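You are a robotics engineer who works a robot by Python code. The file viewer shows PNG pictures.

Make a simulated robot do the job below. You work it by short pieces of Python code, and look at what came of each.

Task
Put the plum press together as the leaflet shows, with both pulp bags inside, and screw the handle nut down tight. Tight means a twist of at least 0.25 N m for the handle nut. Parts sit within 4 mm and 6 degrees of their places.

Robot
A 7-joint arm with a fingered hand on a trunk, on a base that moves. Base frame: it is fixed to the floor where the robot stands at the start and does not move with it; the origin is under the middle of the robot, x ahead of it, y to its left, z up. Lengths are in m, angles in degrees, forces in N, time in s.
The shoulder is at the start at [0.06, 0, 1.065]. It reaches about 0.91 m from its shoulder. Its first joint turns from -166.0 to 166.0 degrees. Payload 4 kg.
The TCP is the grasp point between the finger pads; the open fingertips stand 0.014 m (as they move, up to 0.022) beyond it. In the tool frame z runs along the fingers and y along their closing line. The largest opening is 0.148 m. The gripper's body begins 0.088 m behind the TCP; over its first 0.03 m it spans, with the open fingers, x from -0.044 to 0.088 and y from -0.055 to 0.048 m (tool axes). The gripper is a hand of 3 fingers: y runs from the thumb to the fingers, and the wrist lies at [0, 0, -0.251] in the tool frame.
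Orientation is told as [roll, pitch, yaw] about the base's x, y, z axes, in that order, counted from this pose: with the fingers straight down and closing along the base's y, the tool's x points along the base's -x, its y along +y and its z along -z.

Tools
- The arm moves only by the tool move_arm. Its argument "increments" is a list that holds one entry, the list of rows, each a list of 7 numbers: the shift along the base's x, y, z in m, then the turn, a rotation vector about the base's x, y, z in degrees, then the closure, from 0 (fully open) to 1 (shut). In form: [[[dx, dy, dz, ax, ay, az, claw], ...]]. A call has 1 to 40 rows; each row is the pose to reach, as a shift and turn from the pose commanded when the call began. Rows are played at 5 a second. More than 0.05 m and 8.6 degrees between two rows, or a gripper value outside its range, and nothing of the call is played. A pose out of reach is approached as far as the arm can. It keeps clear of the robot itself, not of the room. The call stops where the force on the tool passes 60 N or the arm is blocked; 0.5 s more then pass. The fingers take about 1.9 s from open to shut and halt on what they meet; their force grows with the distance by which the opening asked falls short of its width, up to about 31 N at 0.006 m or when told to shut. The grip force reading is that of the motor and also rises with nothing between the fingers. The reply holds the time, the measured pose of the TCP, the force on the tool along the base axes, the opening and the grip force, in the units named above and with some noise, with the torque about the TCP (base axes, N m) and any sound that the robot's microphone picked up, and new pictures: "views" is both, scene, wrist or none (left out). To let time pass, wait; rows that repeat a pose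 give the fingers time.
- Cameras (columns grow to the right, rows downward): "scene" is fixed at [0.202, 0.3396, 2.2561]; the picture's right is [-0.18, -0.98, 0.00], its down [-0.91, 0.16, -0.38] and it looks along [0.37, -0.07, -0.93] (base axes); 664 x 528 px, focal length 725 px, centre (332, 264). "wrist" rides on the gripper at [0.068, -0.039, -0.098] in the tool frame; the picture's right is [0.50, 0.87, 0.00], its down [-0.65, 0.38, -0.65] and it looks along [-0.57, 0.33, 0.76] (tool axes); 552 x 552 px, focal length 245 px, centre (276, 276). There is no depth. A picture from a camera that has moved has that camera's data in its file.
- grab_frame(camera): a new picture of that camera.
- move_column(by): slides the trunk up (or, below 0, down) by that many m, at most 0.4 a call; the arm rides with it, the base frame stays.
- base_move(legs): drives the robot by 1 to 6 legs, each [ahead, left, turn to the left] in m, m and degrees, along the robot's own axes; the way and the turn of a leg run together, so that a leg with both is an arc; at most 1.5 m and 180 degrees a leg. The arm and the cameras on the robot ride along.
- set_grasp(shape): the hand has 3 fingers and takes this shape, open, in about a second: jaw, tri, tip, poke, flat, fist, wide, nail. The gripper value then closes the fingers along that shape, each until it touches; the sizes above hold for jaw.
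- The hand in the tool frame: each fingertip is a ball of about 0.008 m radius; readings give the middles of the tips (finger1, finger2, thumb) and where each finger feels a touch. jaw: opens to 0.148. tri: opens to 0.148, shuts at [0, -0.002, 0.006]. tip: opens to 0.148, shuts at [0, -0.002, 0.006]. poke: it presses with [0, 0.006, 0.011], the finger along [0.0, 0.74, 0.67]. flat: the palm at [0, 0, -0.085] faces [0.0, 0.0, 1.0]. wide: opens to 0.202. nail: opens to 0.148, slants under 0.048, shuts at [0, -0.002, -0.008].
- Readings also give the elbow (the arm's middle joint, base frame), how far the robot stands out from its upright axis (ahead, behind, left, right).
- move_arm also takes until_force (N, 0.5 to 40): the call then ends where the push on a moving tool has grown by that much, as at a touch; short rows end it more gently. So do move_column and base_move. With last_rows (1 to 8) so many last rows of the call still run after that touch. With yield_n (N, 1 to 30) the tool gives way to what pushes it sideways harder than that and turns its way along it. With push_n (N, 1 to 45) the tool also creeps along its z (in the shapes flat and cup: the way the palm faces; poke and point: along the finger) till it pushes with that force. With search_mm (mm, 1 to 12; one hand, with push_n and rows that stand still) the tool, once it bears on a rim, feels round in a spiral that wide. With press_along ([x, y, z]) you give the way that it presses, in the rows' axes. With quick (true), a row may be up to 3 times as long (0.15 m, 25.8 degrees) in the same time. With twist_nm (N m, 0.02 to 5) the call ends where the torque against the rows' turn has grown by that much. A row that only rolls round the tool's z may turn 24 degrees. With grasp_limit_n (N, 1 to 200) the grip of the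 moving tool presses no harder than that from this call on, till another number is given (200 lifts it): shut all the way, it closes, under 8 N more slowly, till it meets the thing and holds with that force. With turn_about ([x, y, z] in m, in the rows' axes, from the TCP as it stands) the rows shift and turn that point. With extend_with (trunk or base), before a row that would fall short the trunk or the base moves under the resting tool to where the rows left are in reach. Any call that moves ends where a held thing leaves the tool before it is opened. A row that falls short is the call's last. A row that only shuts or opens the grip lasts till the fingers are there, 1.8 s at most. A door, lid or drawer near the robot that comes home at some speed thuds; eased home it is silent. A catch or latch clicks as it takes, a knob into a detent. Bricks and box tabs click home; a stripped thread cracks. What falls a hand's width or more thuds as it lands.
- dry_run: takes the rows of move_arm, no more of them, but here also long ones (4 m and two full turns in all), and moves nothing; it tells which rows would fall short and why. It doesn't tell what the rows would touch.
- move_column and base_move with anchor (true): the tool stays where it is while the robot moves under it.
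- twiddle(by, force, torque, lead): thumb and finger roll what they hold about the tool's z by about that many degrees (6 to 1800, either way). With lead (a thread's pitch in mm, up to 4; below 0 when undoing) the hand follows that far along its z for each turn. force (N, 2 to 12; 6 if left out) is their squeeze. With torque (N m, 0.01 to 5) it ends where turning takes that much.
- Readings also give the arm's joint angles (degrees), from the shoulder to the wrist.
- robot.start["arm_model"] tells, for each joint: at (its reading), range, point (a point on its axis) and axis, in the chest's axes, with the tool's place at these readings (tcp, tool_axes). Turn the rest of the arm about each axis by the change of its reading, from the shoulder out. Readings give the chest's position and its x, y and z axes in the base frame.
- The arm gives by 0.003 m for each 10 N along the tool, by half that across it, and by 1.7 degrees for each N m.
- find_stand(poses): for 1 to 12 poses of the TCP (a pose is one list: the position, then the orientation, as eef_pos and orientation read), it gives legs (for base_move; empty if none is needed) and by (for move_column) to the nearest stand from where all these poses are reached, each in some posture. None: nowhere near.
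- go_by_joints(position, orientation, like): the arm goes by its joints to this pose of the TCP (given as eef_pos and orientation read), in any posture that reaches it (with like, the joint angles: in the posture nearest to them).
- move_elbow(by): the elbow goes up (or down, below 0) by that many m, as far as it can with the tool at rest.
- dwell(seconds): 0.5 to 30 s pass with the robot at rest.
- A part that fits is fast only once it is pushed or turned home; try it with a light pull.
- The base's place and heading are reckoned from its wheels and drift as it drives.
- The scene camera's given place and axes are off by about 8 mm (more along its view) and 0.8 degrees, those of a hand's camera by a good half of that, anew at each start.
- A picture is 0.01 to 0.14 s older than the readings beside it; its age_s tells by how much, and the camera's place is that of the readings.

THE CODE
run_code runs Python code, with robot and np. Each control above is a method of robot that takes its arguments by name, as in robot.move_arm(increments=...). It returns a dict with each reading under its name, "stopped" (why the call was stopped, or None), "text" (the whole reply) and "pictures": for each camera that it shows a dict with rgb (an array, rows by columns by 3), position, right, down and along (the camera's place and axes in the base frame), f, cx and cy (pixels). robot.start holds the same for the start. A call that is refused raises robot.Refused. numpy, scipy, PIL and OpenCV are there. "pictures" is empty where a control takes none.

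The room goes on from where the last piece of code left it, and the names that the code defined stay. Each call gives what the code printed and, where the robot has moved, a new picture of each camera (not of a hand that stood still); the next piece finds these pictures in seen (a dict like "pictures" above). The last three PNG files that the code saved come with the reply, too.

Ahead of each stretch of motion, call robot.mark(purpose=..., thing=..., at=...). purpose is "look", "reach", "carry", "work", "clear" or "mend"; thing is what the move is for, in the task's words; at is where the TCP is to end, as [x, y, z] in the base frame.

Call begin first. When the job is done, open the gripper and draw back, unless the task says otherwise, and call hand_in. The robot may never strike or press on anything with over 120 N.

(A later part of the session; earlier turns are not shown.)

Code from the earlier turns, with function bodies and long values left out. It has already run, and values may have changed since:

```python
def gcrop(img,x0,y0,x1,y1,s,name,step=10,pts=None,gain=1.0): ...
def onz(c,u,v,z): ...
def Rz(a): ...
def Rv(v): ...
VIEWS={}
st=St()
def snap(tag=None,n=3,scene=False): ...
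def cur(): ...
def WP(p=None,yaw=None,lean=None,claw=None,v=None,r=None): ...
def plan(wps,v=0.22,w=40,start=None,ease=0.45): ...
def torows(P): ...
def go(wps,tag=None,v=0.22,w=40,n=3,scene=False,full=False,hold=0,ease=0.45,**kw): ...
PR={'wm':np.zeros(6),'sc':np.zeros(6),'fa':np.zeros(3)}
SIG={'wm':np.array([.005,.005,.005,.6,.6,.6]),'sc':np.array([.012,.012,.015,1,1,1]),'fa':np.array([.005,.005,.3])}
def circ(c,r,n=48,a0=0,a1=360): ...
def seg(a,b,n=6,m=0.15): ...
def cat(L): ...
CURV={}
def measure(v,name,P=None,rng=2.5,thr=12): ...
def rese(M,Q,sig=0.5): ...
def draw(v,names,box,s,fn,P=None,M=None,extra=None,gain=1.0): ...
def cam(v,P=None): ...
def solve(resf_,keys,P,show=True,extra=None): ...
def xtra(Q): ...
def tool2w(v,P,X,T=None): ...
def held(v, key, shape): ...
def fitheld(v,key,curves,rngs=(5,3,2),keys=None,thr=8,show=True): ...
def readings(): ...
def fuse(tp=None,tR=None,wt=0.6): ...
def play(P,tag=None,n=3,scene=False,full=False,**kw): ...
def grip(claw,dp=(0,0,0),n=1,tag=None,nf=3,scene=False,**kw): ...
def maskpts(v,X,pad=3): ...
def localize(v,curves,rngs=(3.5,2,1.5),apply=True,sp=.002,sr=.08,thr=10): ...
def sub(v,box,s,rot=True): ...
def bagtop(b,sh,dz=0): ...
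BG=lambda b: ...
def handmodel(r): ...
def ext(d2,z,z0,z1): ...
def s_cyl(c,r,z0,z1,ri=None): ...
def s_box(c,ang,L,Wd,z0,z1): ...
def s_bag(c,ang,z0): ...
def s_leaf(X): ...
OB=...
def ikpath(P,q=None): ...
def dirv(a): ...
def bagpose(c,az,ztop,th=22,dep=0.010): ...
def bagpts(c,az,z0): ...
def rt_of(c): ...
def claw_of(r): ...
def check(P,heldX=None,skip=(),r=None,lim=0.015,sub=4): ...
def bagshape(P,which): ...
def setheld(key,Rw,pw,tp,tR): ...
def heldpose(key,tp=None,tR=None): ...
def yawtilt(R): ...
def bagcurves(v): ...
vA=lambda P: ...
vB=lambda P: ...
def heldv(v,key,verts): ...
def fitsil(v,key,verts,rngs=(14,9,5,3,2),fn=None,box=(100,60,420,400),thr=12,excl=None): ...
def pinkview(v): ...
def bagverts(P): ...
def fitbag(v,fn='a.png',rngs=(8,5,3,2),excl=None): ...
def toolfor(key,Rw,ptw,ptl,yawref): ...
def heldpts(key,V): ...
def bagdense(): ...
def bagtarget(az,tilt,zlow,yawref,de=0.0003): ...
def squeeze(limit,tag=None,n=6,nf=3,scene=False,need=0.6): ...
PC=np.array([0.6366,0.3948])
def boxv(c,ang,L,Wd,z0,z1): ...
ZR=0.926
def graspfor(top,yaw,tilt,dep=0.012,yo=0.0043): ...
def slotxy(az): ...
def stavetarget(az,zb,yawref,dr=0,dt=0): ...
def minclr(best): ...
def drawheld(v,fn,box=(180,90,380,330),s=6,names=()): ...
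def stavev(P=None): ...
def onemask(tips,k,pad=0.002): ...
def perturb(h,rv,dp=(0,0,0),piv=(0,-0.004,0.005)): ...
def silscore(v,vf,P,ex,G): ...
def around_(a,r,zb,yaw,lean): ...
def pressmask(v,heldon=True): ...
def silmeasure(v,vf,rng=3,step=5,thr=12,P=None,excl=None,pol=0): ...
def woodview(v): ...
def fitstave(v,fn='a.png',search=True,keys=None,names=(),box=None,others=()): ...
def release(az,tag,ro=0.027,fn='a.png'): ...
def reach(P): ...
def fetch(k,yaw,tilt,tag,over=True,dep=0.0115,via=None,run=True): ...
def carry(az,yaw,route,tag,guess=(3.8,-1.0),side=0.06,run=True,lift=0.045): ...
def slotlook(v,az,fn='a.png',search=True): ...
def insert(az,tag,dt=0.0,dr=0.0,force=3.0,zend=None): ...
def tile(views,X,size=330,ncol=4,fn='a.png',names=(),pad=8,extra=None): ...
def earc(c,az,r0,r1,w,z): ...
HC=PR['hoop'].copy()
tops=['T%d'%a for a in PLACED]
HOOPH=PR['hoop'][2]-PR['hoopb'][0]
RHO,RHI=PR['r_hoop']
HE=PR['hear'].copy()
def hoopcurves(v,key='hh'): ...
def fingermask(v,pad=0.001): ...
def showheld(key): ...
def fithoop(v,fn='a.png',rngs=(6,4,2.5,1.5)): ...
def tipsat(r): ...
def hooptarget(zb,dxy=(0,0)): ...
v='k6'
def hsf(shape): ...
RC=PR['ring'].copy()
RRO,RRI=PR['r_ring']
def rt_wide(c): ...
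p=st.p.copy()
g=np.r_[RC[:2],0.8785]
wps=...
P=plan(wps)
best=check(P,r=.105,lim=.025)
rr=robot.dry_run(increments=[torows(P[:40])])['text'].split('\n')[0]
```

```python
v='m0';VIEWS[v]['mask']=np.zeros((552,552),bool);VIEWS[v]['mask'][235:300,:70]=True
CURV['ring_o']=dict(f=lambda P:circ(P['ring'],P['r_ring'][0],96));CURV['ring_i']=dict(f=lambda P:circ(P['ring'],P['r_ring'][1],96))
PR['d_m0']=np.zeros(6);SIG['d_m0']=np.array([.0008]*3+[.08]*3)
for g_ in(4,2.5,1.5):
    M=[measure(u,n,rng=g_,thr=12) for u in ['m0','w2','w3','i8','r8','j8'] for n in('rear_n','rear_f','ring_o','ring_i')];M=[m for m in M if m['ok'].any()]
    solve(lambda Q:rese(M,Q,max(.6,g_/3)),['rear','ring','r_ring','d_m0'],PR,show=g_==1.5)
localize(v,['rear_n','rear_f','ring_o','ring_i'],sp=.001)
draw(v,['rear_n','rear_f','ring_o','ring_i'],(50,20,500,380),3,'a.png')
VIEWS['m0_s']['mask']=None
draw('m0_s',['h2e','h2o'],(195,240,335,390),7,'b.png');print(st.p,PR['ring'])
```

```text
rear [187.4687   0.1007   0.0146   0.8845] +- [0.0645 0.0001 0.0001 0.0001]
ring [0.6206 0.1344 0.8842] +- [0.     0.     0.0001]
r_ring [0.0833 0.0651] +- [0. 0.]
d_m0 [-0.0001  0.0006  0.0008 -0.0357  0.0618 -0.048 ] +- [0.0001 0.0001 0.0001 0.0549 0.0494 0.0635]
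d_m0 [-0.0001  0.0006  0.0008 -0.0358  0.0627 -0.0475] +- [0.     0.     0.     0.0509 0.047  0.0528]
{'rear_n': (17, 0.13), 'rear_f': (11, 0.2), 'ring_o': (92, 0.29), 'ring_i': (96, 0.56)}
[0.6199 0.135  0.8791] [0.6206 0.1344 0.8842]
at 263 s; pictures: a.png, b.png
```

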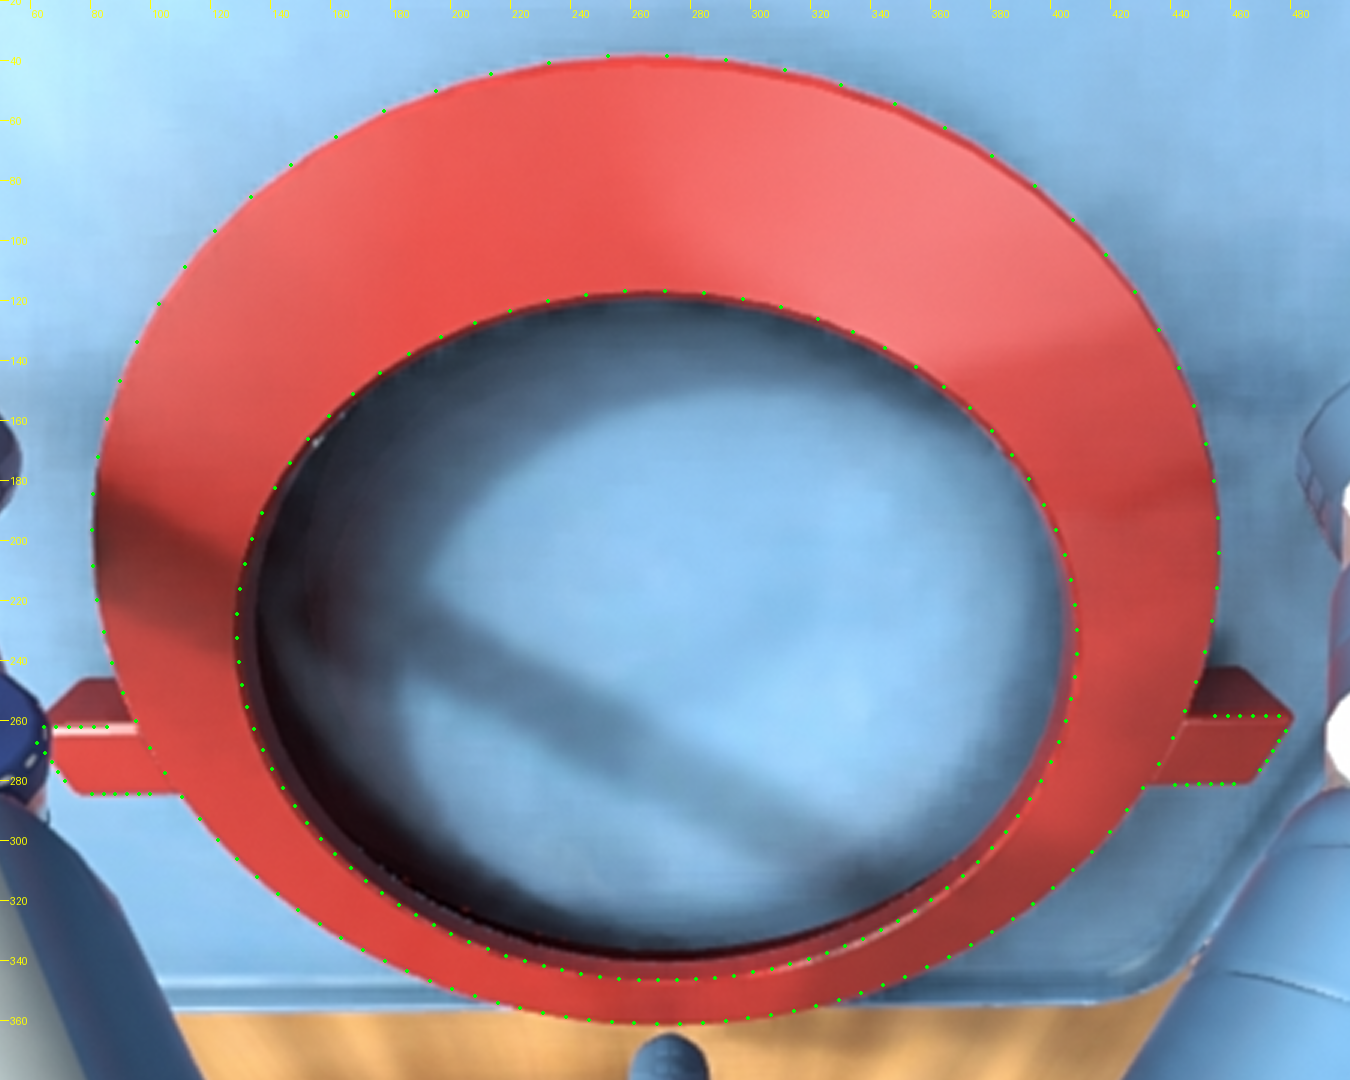

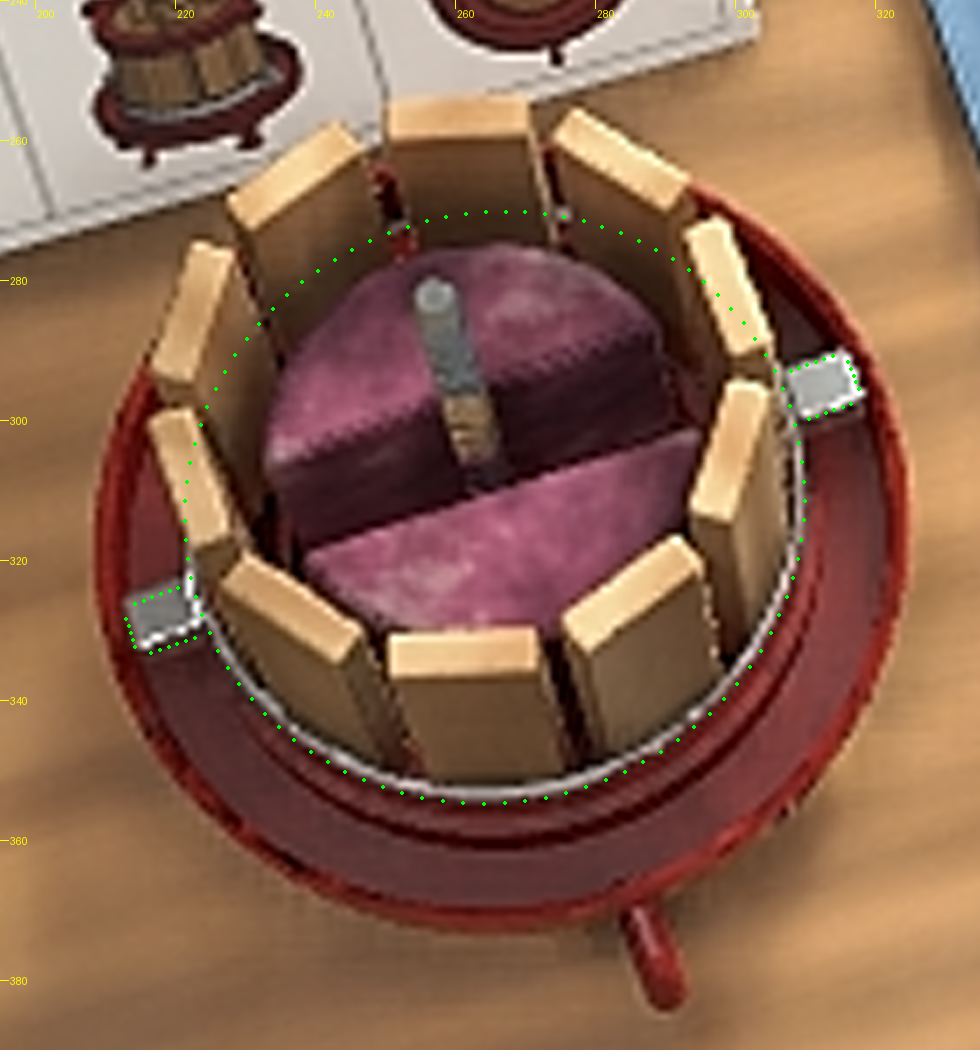

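```python
RC=PR['ring'].copy();RE=PR['rear'].copy();RRO,RRI=PR['r_ring'];RINGH=RC[2]-0.865
PR['flg']=np.array([0.005]);CURV['ring_ib']=dict(f=lambda P:circ(P['ring']-[0,0,P['flg'][0]],P['r_ring'][1],96),side=-1)
for g_ in(3,1.5):
    M=[measure('m0','ring_ib',rng=g_,thr=8)];solve(lambda Q:rese(M,Q,.6),['flg'],PR,show=g_==1.5)
r=grip(1.0,dp=np.r_[RC[:2],0.8778]-st.p,n=4,tag='m1',nf=3,grasp_limit_n=18)
if r['grip_force']<11: r=grip(1.0,n=3,tag='m1',nf=3)
def ringcurves(v,key='hr'):
    CURV['hr_o']=dict(f=held(v,key,lambda P:circ([0,0,0],RRO,96)))
    CURV['hr_i']=dict(f=held(v,key,lambda P:circ([0,0,0],RRI,96)))
    CURV['hr_e']=dict(f=held(v,key,lambda P:cat([earc([0,0],a,.085,RE[1],RE[2],0.0003) for a in(0,180)])))
    return ['hr_o','hr_i','hr_e']
def fitring(v,fn='a.png',rngs=(4,2.5,1.5),extra=[]):
    c=ringcurves(v);m=np.zeros((552,552),bool);m[130:300,:95]=True;m[130:300,448:]=True;m[352:,255:292]=True;VIEWS[v]['hm']=m
    fitheld(v,'hr',c,rngs=rngs,thr=10);showheld('hr')
    if fn:draw(v,c+extra,(50,0,500,400),2.8,fn)
setheld('hr',Rz(RE[0]),RC,st.p,st.R);fitring('m1',None);hr0=PR['hr'].copy()
```

```text
flg [0.0051] +- [0.0001]
{'clock': 264.8, 'stopped': None, 'wrist_force': [-0.1, 1.2, 5.2], 'torque': [0.46, 0.04, -0.03], 'opening': 0.1667, 'grip_force': 0.0, 'joint angles': [-4.1, 31.0, 8.4, 123.2, -8.1, 26.4, -131.4]}
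  | mean force: [0.18, 0.49, 3.89]
  | touch: [-, [-0.0792, 0.0463, 0.0074], -]
  | joints allow a turn about the tool's z of: [360.0, -90.0]
tips [[0.0798, 0.0456, -0.0008], [-0.0801, 0.0456, 0.001], [0.0001, -0.0921, 0.0005]]
at [ 0.6204  0.1347  0.8779 66.966   0.6226  0.2663  1.    ]
{'clock': 265.9, 'stopped': None, 'wrist_force': [0.9, 0.3, 8.3], 'torque': [0.42, 0.0, 0.03], 'opening': 0.1645, 'grip_force': 17.3, 'joint angles': [-3.9, 30.8, 8.5, 123.2, -8.0, 26.5, -131.6]}
  | mean force: [0.22, 0.91, 6.37]
  | touch: [[0.0712, 0.0418, -0.0042], [-0.0729, 0.0424, -0.0011], [0.0008, -0.0839, -0.0034]]
  | joints allow a turn about the tool's z of: [360.0, -90.0]
tips [[0.0765, 0.0449, 0.0009], [-0.0776, 0.0437, 0.0023], [0.0006, -0.0889, 0.0017]]
at [ 0.6204  0.1349  0.8782 66.9306  0.6095  0.2628  1.    ]
hr [ 0.006  -0.0002 -0.0128  2.3084  0.4887 62.7998] +- [  0.5281   0.2541   0.133  127.8493  67.6647   0.8945]
{'hr_o': (7, 0.21)}
hr at [0.6183 0.1291 0.8909] yaw -175.87 tilt [-0.6342  1.4464] | in tool [ 0.006  -0.0002 -0.0128]
at 266 s; pictures: scene, wrist
```

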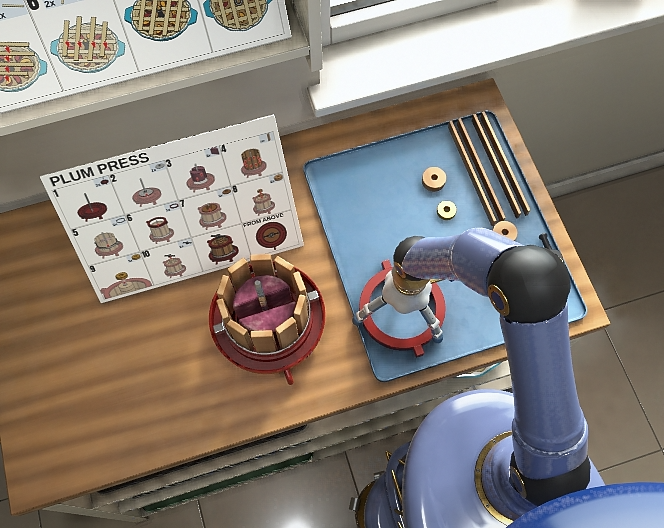

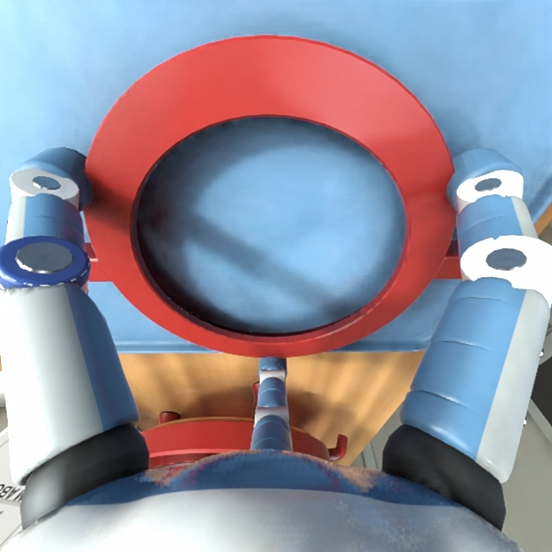

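```python
print('hr' in SIG, SIG.get('hr'))
setheld('hr',Rz(RE[0]),RC,st.p,st.R);print(PR['hr'])
c=ringcurves('m1');VIEWS['m1']['mask']=VIEWS['m1']['hm']
for n in c:
    m_=measure('m1',n,rng=4,thr=10);print(n,m_['ok'].sum(),np.round(np.median(np.abs(rese([m_],PR,1))),2) if m_['ok'].any() else None)
draw('m1',c,(50,0,500,400),2.5,'a.png')
```

```text
False None
[ 0.0004 -0.0003 -0.0061  0.6742  0.1665 59.4613]
hr_o 66 3.66
hr_i 71 2.46
hr_e 0 None
at 266 s; pictures: a.png
```

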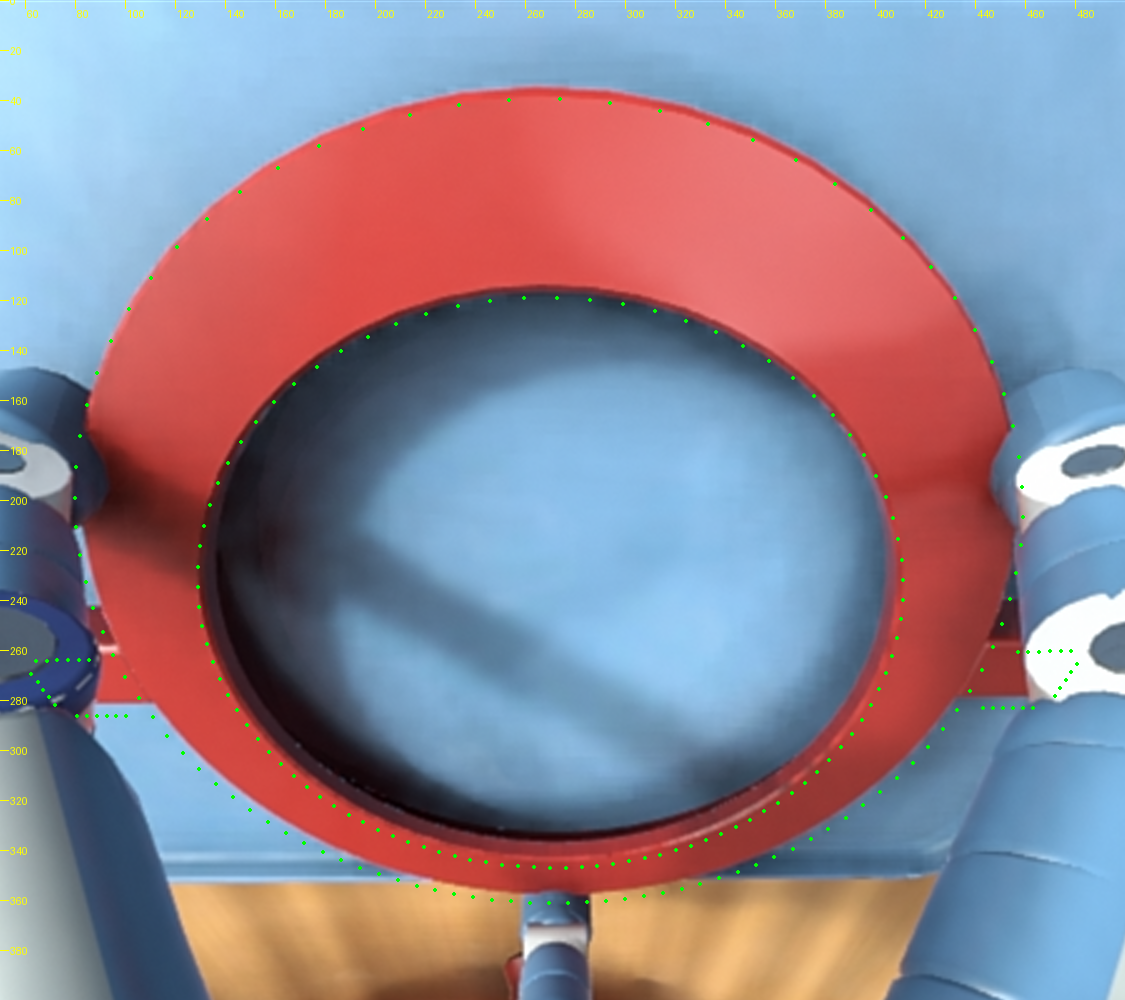

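```python
def fitprior(v,key,curves,sig=(.003,.003,.003,3,3,1.),rngs=(6,4,2.5,1.5),thr=10,mask=None):
    keep=VIEWS[v].get('mask');VIEWS[v]['mask']=VIEWS[v]['hm'] if mask is None else mask;x0=PR[key].copy();sig=np.array(sig)
    for i,g in enumerate(rngs):
        M=[measure(v,n,rng=g,thr=thr) for n in curves];M=[m for m in M if m['ok'].any()]
        solve(lambda Q:rese(M,Q,max(.5,g/4)),[key],PR,show=i==len(rngs)-1,extra=lambda Q:(Q[key]-x0)/sig)
    VIEWS[v]['mask']=keep
    print({m['name']:(int(m['ok'].sum()),round(float(np.median(np.abs(rese([m],PR,1)))),2)) for m in M})
def fitring(v,fn='a.png',rngs=(6,4,2.5,1.5),extra=[]):
    c=ringcurves(v)
    CURV['hr_e']=dict(f=held(v,'hr',lambda P:cat([seg(dirv(a)*.084+dirv(a+90)*s_*RE[2]/2,dirv(a)*.090+dirv(a+90)*s_*RE[2]/2,4) for a in(0,180) for s_ in(-1,1)])))
    m=np.zeros((552,552),bool);m[130:235,:98]=True;m[130:235,443:]=True;m[235:300,:93]=True;m[235:300,457:]=True;m[350:,255:292]=True;VIEWS[v]['hm']=m
    fitprior(v,'hr',c,rngs=rngs);showheld('hr')
    if fn:draw(v,c+extra,(50,0,500,400),2.8,fn)
fitring('m1',None);hr0=PR['hr'].copy()
robot.mark(purpose='carry',thing='top ring',at=[PC[0],PC[1],1.041])
r=go([WP(np.r_[RC[:2],0.900],67.16,(0,0),v=.05)],'m2',n=3,hold=2);print(st.last['fingertips'])
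fitring('m2');print(PR['hr']-hr0)
```

```text
hr [ 0.001  -0.0012 -0.0035  0.6377  0.3312 59.5155] +- [0.     0.0001 0.0001 0.0834 0.0745 0.1006]
{'hr_o': (70, 0.33), 'hr_i': (95, 0.54), 'hr_e': (12, 0.25)}
hr at [0.6211 0.1334 0.8817] yaw -172.58 tilt [0.1468 0.0674] | in tool [ 0.001  -0.0012 -0.0035]
{'clock': 268.1, 'stopped': 'stopped in row 7: the held thing left the tool; the commanded pose is now the measured one', 'wrist_force': [-0.2, -0.1, -1.1], 'torque': [0.03, -0.03, -0.02], 'opening': 0.0547, 'grip_force': 17.7, 'joint angles': [-4.8, 27.6, 8.3, 123.1, -8.8, 30.2, -130.7]}
  | mean force: [0.15, -2.3, 2.87]
  | joints allow a turn about the tool's z of: [360.0, -90.0]
  | stopped in row 7: the held thing left the tool; the commanded pose is now the measured one
at [ 0.619   0.134   0.9009 67.4022 -0.7723  0.033   1.    ] err mm [-1.5 -0.4  0.9] deg [ 0.24 -0.77  0.03]
[[0.025, 0.0149, 0.0042], [-0.0203, 0.012, 0.0017], [0.0007, -0.0384, 0.0049]]
hr [ 0.0007 -0.0014 -0.0048  2.3418  0.3702 60.5023] +- [0.0002 0.0003 0.0002 0.1971 0.2298 0.2434]
{'hr_o': (8, 0.85), 'hr_i': (41, 0.2), 'hr_e': (8, 0.13)}
hr at [0.62   0.1328 0.9057] yaw -173.08 tilt [-1.0345  2.7654] | in tool [ 0.0007 -0.0014 -0.0048]
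[-0.0003 -0.0002 -0.0013  1.7041  0.039   0.9867]
at 268 s; pictures: scene, wrist, a.png
```

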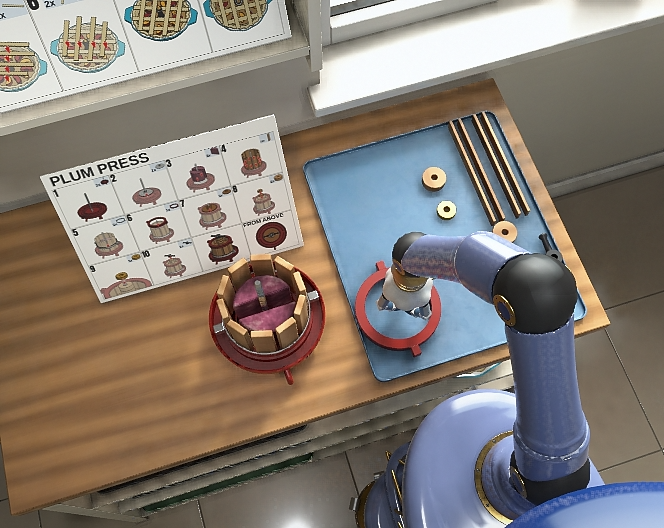

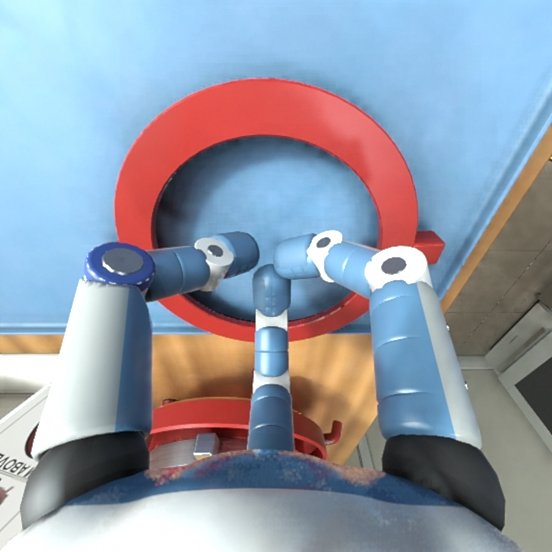

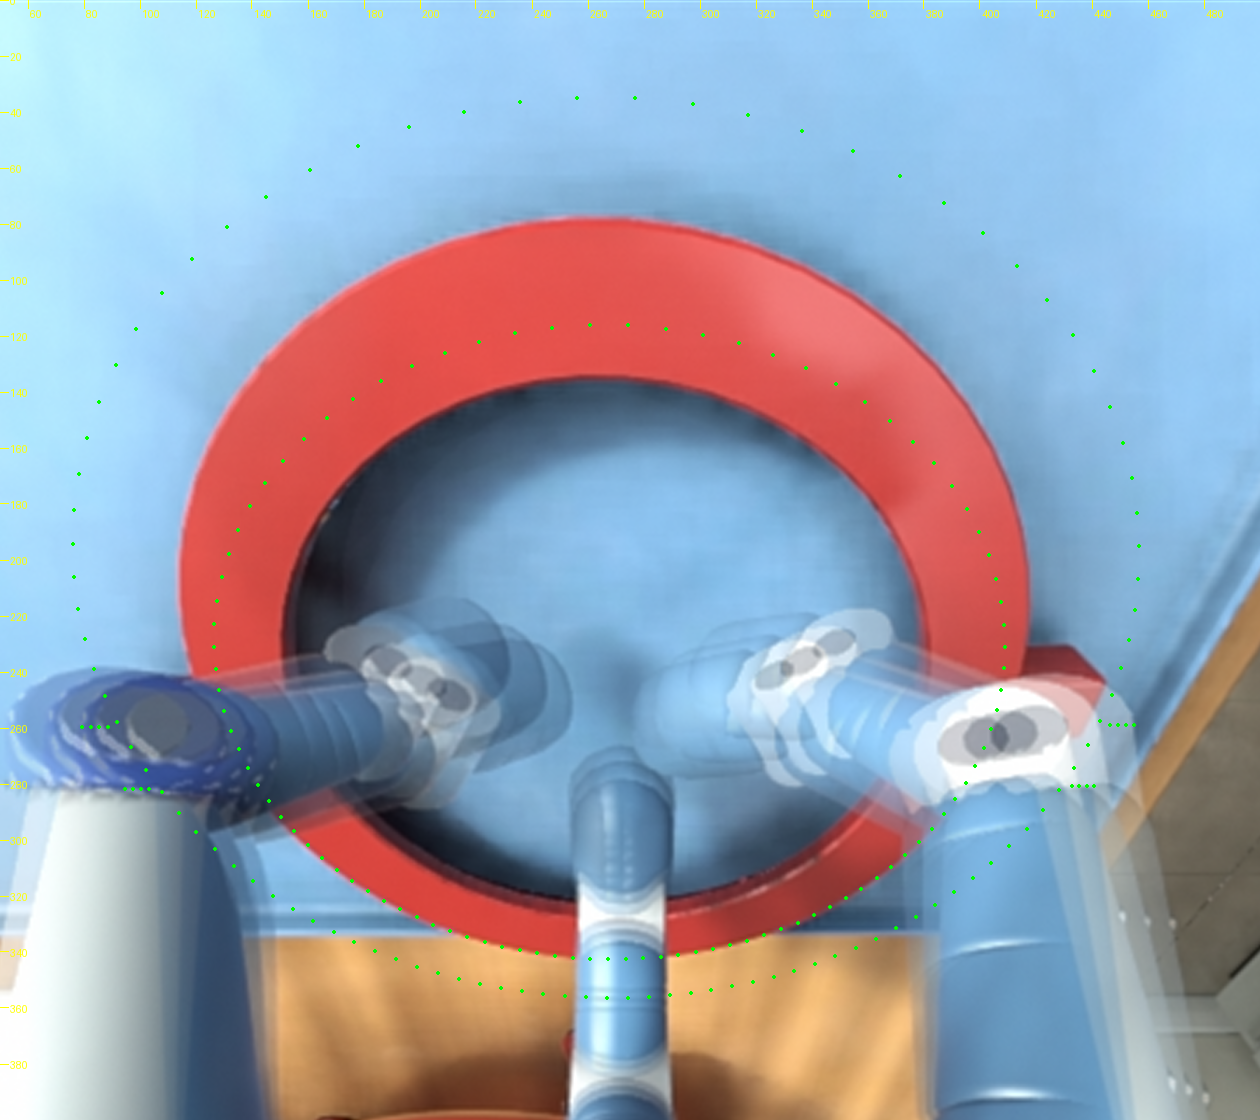

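```python
snap('m3',4,True);fuse();print(cur(),st.w.keys())
tips_now=np.array([[0.007,0.004,0.006],[-0.007,0.004,0.006],[0,-0.008,0.006]]);VIEWS['m3']['tips']=tips_now
fingermask('m3',0.003)
PR['ring']=np.array([0.6195,0.1435,RC[2]]);PR['rear'][0]=187.5
PR['rg']=np.r_[PR['ring'],0,0,187.5]
def rgf(shape): return lambda P:(lambda X,T,R:(X@R.T+P['rg'][:3],T@R.T))(*shape,Rv([*P['rg'][3:5],0])@Rz(P['rg'][5]))
CURV['rgo']=dict(f=rgf(circ([0,0,0],RRO,96)));CURV['rgi']=dict(f=rgf(circ([0,0,0],RRI,96)))
CURV['rge']=dict(f=rgf(cat([earc([0,0],a,.085,RE[1],RE[2],0.0003) for a in(0,180)])))
x0=PR['rg'].copy()
for g_ in(9,6,4,2.5,1.5):
    M=[measure('m3',n,rng=g_,thr=12) for n in('rgo','rgi','rge')];M=[m for m in M if m['ok'].any()]
    solve(lambda Q:rese(M,Q,max(.6,g_/3)),['rg'],PR,show=g_==1.5,extra=lambda Q:(Q['rg']-x0)/np.array([.01,.01,.003,3,3,5]))
print({m['name']:(int(m['ok'].sum()),round(float(np.median(np.abs(rese([m],PR,1)))),2)) for m in M})
draw('m3',['rgo','rgi','rge','h2e','h2o'],(60,40,490,480),2.6,'a.png');draw('m3_s',['rgo','rge'],(330,240,470,390),6,'b.png')
print([onz(cam('m3'),u,333,0.871) for u in(10,90,460)])
```

```text
[ 0.619   0.134   0.9009 67.3957 -0.7614  0.0195  1.    ] dict_keys(['position', 'right', 'down', 'along', 'f', 'cx', 'cy', 'age_s', 'rgb', 'tp', 'tR', 'tips', 'kind', 'cam_p', 'hm', 'mask'])
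rg [  0.6207   0.1426   0.883   -0.1622  -0.0032 183.2805] +- [0.0001 0.     0.0001 0.1055 0.1422 0.1579]
{'rgo': (60, 0.17), 'rgi': (60, 0.4), 'rge': (6, 0.27)}
[array([0.8302, 0.2571, 0.871 ]), array([0.7623, 0.2484, 0.871 ]), array([0.4479, 0.208 , 0.871 ])]
at 271 s; pictures: a.png, b.png
```

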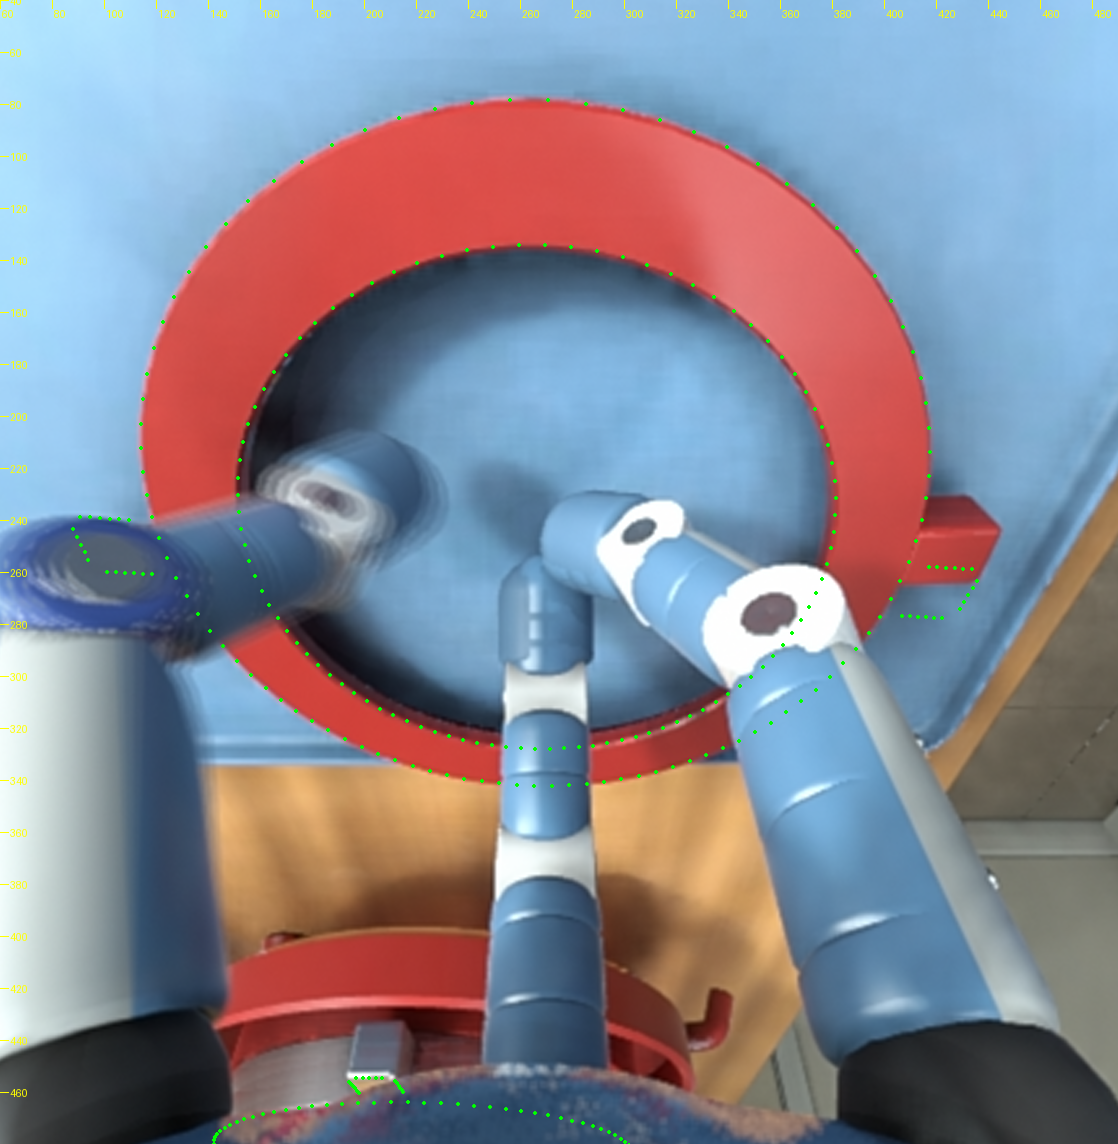

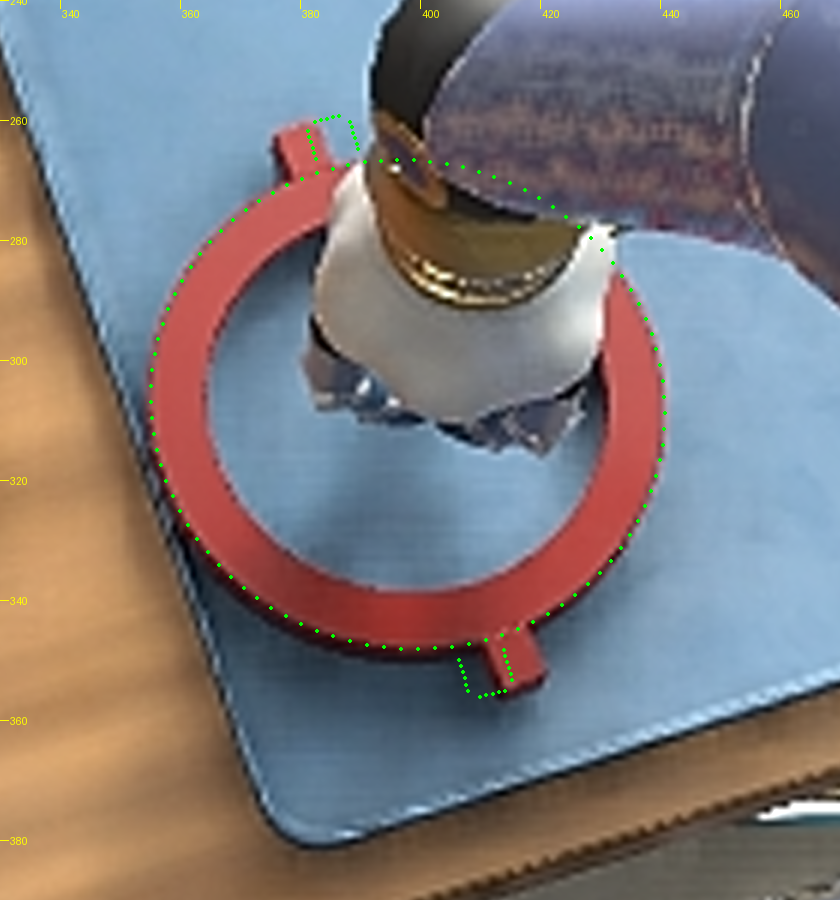

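```python
PR['rg'][5]=190.5;PR['rg'][3:5]=0;x0=PR['rg'].copy()
for g_ in(5,2.5,1.5):
    M=[measure('m3',n,rng=g_,thr=12) for n in('rgo','rgi','rge')]+[measure('m3_s','rge',rng=min(g_,2.5),thr=12)];M=[m for m in M if m['ok'].any()]
    solve(lambda Q:rese(M,Q,max(.6,g_/3)),['rg'],PR,show=g_==1.5,extra=lambda Q:(Q['rg']-x0)/np.array([.01,.01,.003,.05,.05,5]))
RC=np.r_[PR['rg'][:2],0.8842];yw=PR['rg'][5]-180
OB['ring']=s_cyl(RC,RRO,0.865,RC[2]);OB['trayrim']=s_box([0.605,0.2282],7.3,0.5,0.006,0.86,0.872)
p=st.p.copy();g=np.r_[RC[:2],0.8775]
wps=[WP(p+[0,.001,.008],60,claw=0.85,v=.05,r=0),WP(np.r_[RC[:2],0.908],yw,(0,0),0.09,r=0),WP(g,claw=0.09,v=.06)]
P=plan(wps,ease=.3);print(np.round(P,3));best=check(P[-3:],r=.099,lim=.02);rr=robot.dry_run(increments=[torows(P[:40])])['text'].split('\n')[0];print(rr)
```

```text
rg [  0.6207   0.1426   0.8829  -0.0233  -0.0005 189.7091] +- [0.0001 0.     0.0001 0.0446 0.045  0.1018]
[[ 0.619  0.134  0.903 65.748 -0.761  0.019  0.967]
 [ 0.619  0.135  0.908 61.158 -0.761  0.019  0.873]
 [ 0.619  0.136  0.909 54.757 -0.682  0.017  0.771]
 [ 0.619  0.137  0.909 47.96  -0.579  0.015  0.668]
 [ 0.62   0.138  0.909 41.162 -0.476  0.012  0.565]
 [ 0.62   0.139  0.908 34.364 -0.373  0.01   0.463]
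 [ 0.62   0.14   0.908 27.567 -0.27   0.007  0.36 ]
 [ 0.62   0.141  0.908 20.769 -0.167  0.004  0.257]
 [ 0.621  0.142  0.908 13.971 -0.065  0.002  0.154]
 [ 0.621  0.143  0.904  9.709  0.     0.     0.09 ]
 [ 0.621  0.143  0.892  9.709  0.     0.     0.09 ]
 [ 0.621  0.143  0.881  9.709  0.     0.     0.09 ]
 [ 0.621  0.143  0.878  9.709  0.     0.     0.09 ]]
clear: {'tray/f1': (9.6, 2.0), 'ring/f2': (4.7, 2.0)} rows 3
every row is in reach
at 272 s; pictures: scene, wrist
```

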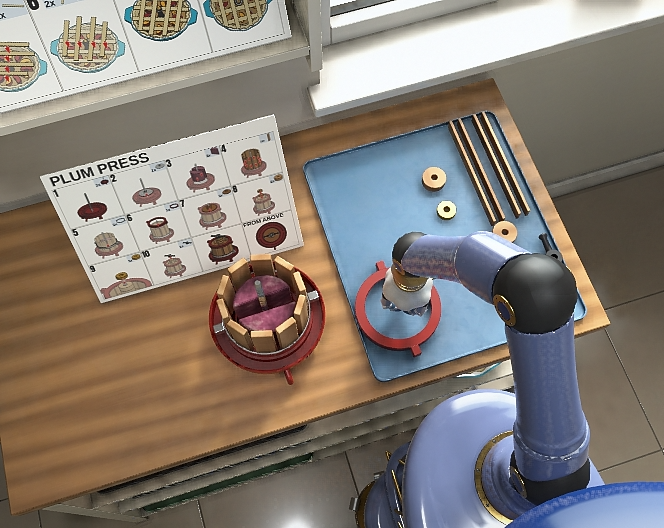

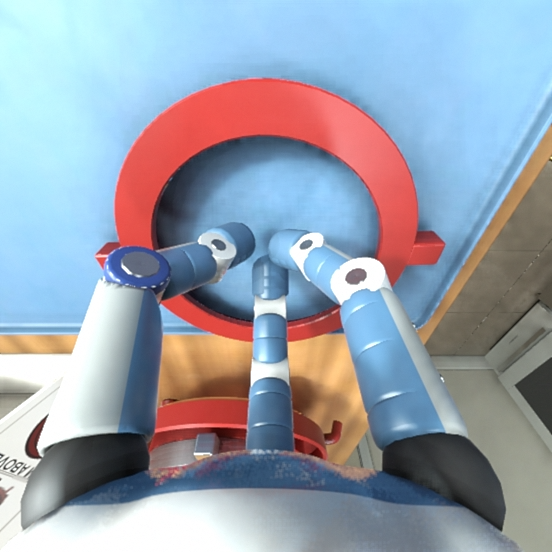

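```python
robot.mark(purpose='mend',thing='top ring',at=g.tolist())
mid=P[9].copy();mid[2]=0.907;m2_=mid.copy();m2_[2]=0.9055
P2=np.r_[P[:9],[mid,m2_],P[9:]]
r=play(P2,'m4',n=3);print(st.last['fingertips'])
VIEWS['m4']['mask']=np.zeros((552,552),bool)
localize('m4',['rgo','rgi','rge'],rngs=(5,2.5,1.5),sp=.0012);print(st.p,PR['rg'])
draw('m4',['rgo','rgi','rge'],(50,0,500,400),2.4,'a.png')
```

```text
{'clock': 275.2, 'stopped': None, 'wrist_force': [-0.4, 0.4, -0.3], 'torque': [-0.01, 0.01, 0.02], 'opening': 0.1877, 'grip_force': 0.0, 'joint angles': [-15.3, 31.2, -3.2, 122.6, 3.8, 26.3, -83.7]}
  | joints allow a turn about the tool's z of: [310.0, -150.0]
at [ 0.6208  0.1421  0.8771  9.7455 -0.0224  0.095   0.09  ] err mm [ 0.1 -0.4 -0.4] deg [ 0.04 -0.02  0.1 ]
[[0.0884, 0.0509, -0.0077], [-0.0881, 0.0501, -0.0069], [0.0001, -0.1028, -0.0088]]
d_m4 [-0.0002 -0.     -0.0001 -0.1278 -0.1279 -0.0589] +- [0.     0.     0.     0.0503 0.0515 0.0394]
{'rgo': (89, 0.33), 'rgi': (96, 0.4), 'rge': (32, 0.18)}
[0.6206 0.1421 0.8771] [  0.6207   0.1426   0.8829  -0.0233  -0.0005 189.7091]
at 275 s; pictures: scene, wrist, a.png
```

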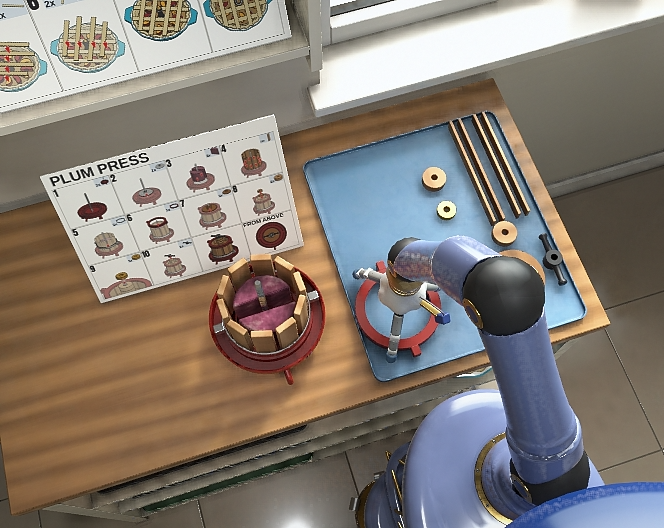

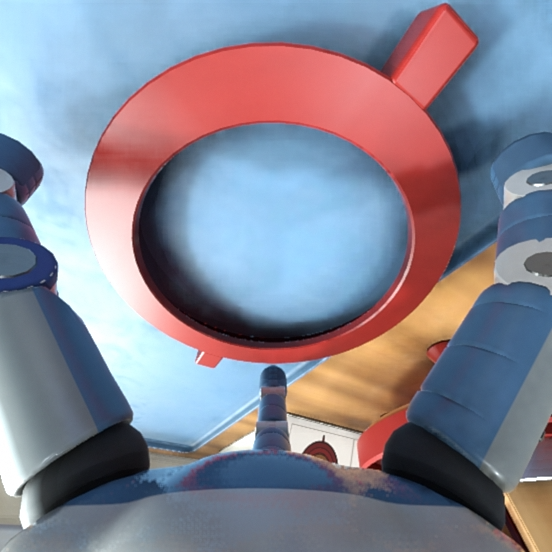

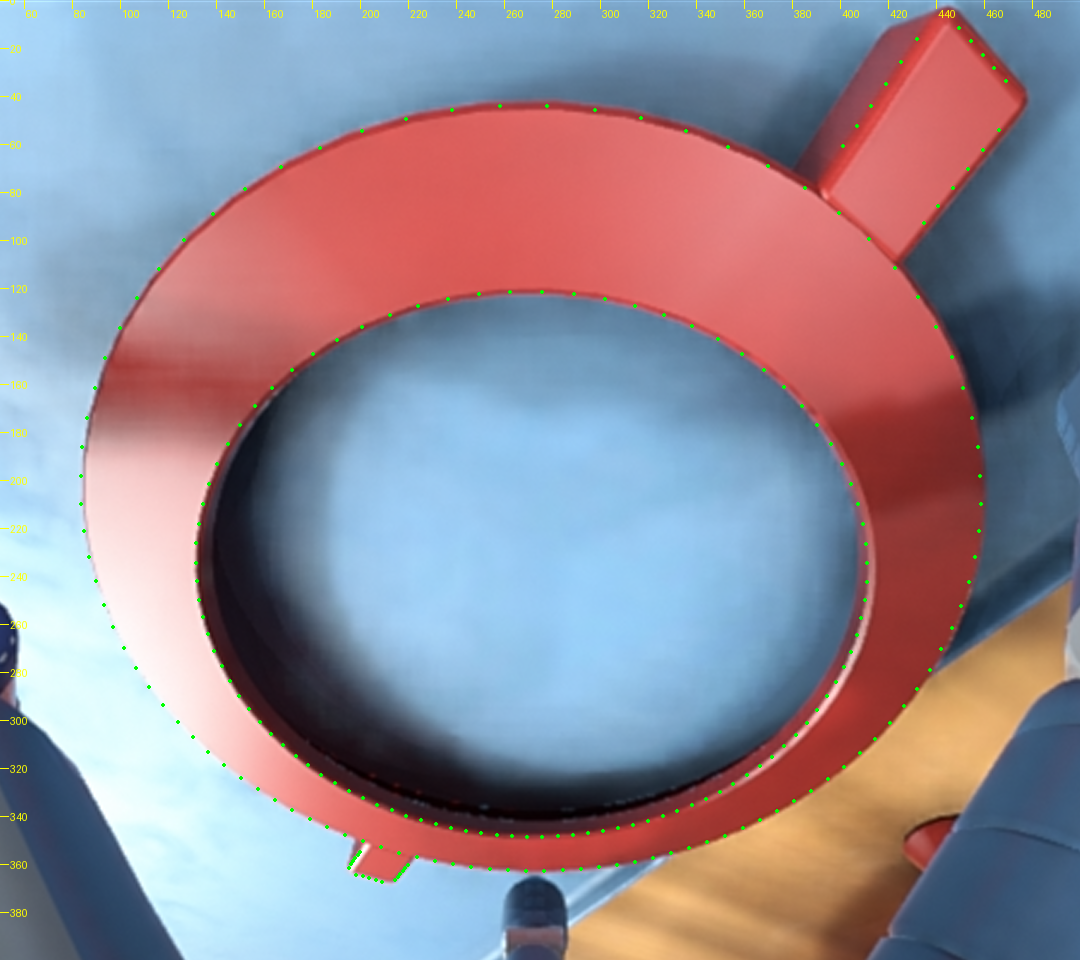

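```python
r=grip(1.0,dp=np.r_[PR['rg'][:2],PR['rg'][2]-0.0078]-st.p,n=6,tag='m5',nf=3,grasp_limit_n=27)
if r['grip_force']<18: r=grip(1.0,n=3,tag='m5',nf=3)
def fitring(v,fn='a.png',rngs=(6,4,2.5,1.5),extra=[]):
    c=ringcurves(v)
    m=np.zeros((552,552),bool);m[130:300,:98]=True;m[130:300,443:]=True;m[350:,255:292]=True;VIEWS[v]['hm']=m
    fitprior(v,'hr',c,rngs=rngs);showheld('hr')
    if fn:draw(v,c+extra,(50,0,500,400),2.6,fn)
setheld('hr',Rz(PR['rg'][5]),PR['rg'][:3],st.p,st.R);print(PR['hr']);fitring('m5');hr0=PR['hr'].copy()
```

```text
{'clock': 277.4, 'stopped': None, 'wrist_force': [0.5, 0.1, 3.9], 'torque': [0.0, 0.0, 0.19], 'opening': 0.163, 'grip_force': 26.7, 'joint angles': [-14.9, 31.2, -2.8, 122.6, 3.9, 26.1, -84.1]}
  | mean force: [-0.1, 0.14, 3.05]
  | touch: [[0.0725, 0.0424, -0.0056], [-0.0712, 0.0409, -0.0054], [0.0007, -0.0841, -0.0051]]
  | joints allow a turn about the tool's z of: [310.0, -150.0]
tips [[0.077, 0.0443, 0.0011], [-0.0759, 0.0442, 0.0033], [0.0008, -0.0888, 0.0006]]
at [ 0.6209  0.1425  0.8757  9.9232  0.0948 -0.0193  1.    ]
[ 0.0002  0.0001 -0.0073  0.0902  0.0352  0.214 ]
hr [ 0.0001 -0.0003 -0.006   0.1012  0.3706  0.1448] +- [0.     0.     0.0001 0.0581 0.0614 0.0426]
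{'hr_o': (66, 0.23), 'hr_i': (96, 0.46), 'hr_e': (30, 0.18)}
hr at [0.6209 0.1422 0.8816] yaw -170.22 tilt [0.3285 0.0682] | in tool [ 0.0001 -0.0003 -0.006 ]
at 277 s; pictures: scene, wrist, a.png
```

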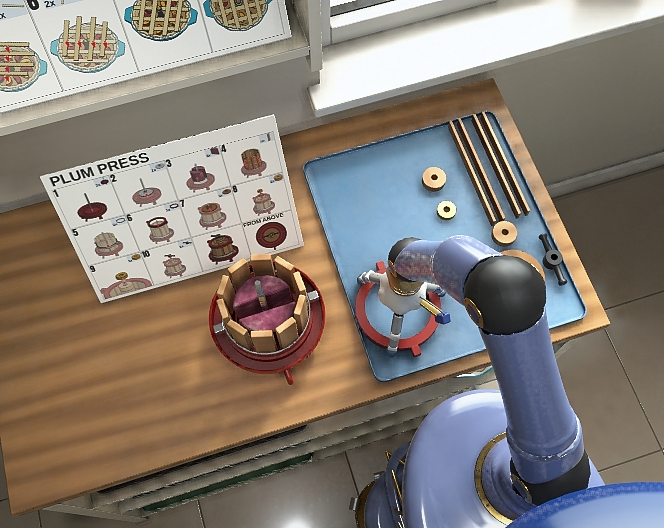

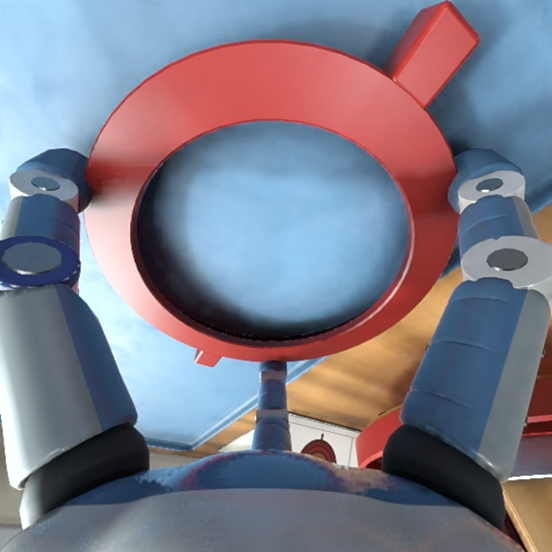

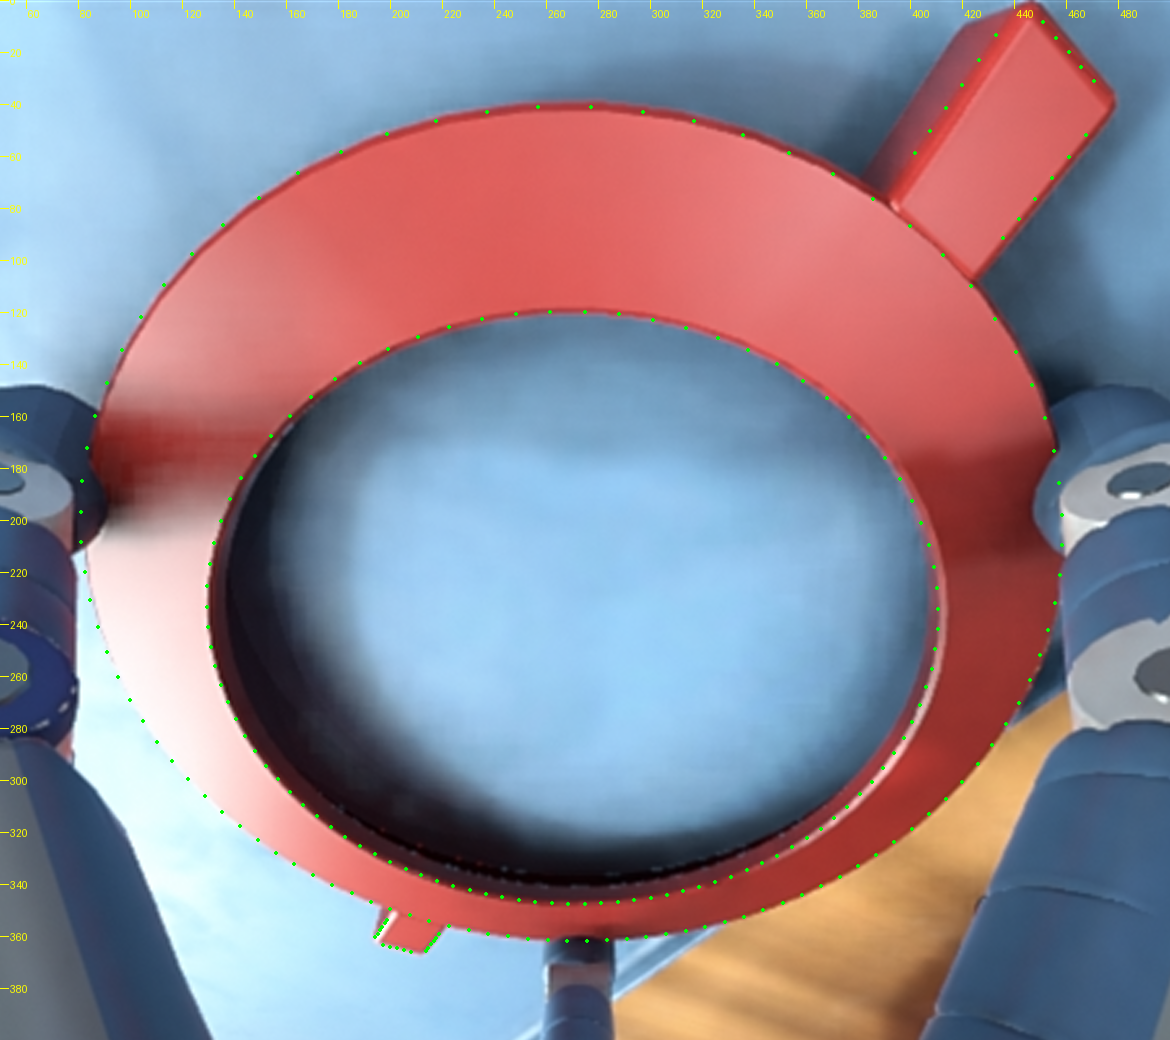

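```python
robot.mark(purpose='carry',thing='top ring',at=[PC[0],PC[1],1.041])
r=go([WP(st.p+[0,0,.010],v=.016)],'m6',n=2,hold=2,ease=.3);print(st.last['fingertips'])
fitring('m6');print(PR['hr']-hr0,st.last['clock'])
```

```text
{'clock': 278.9, 'stopped': None, 'wrist_force': [-0.2, -0.3, -5.2], 'torque': [0.01, 0.01, 0.01], 'opening': 0.1628, 'grip_force': 27.0, 'joint angles': [-15.3, 30.0, -3.1, 122.5, 3.6, 27.5, -83.5]}
  | mean force: [0.04, 0.22, -4.77]
  | touch: [[0.0721, 0.0405, -0.005], [-0.0729, 0.0401, -0.0045], [0.0019, -0.0839, -0.0054]]
  | joints allow a turn about the tool's z of: [310.0, -150.0]
at [0.6212 0.1425 0.8857 9.8774 0.0856 0.0156 1.    ] err mm [0.3 0.1 0.1] deg [-0.05 -0.01  0.03]
[[0.077, 0.0443, 0.0011], [-0.0759, 0.0442, 0.0033], [0.0008, -0.0888, 0.0006]]
hr [-0.     -0.0001 -0.0054  0.255   0.4831  0.5321] +- [0.     0.     0.0001 0.0616 0.0627 0.0482]
{'hr_o': (63, 0.23), 'hr_i': (95, 0.5), 'hr_e': (29, 0.3)}
hr at [0.6212 0.1424 0.8911] yaw -170.66 tilt [0.4493 0.2464] | in tool [-0.     -0.0001 -0.0054]
[-0.0001  0.0001  0.0006  0.1538  0.1125  0.3872] 278.9
at 279 s; pictures: scene, wrist, a.png
```

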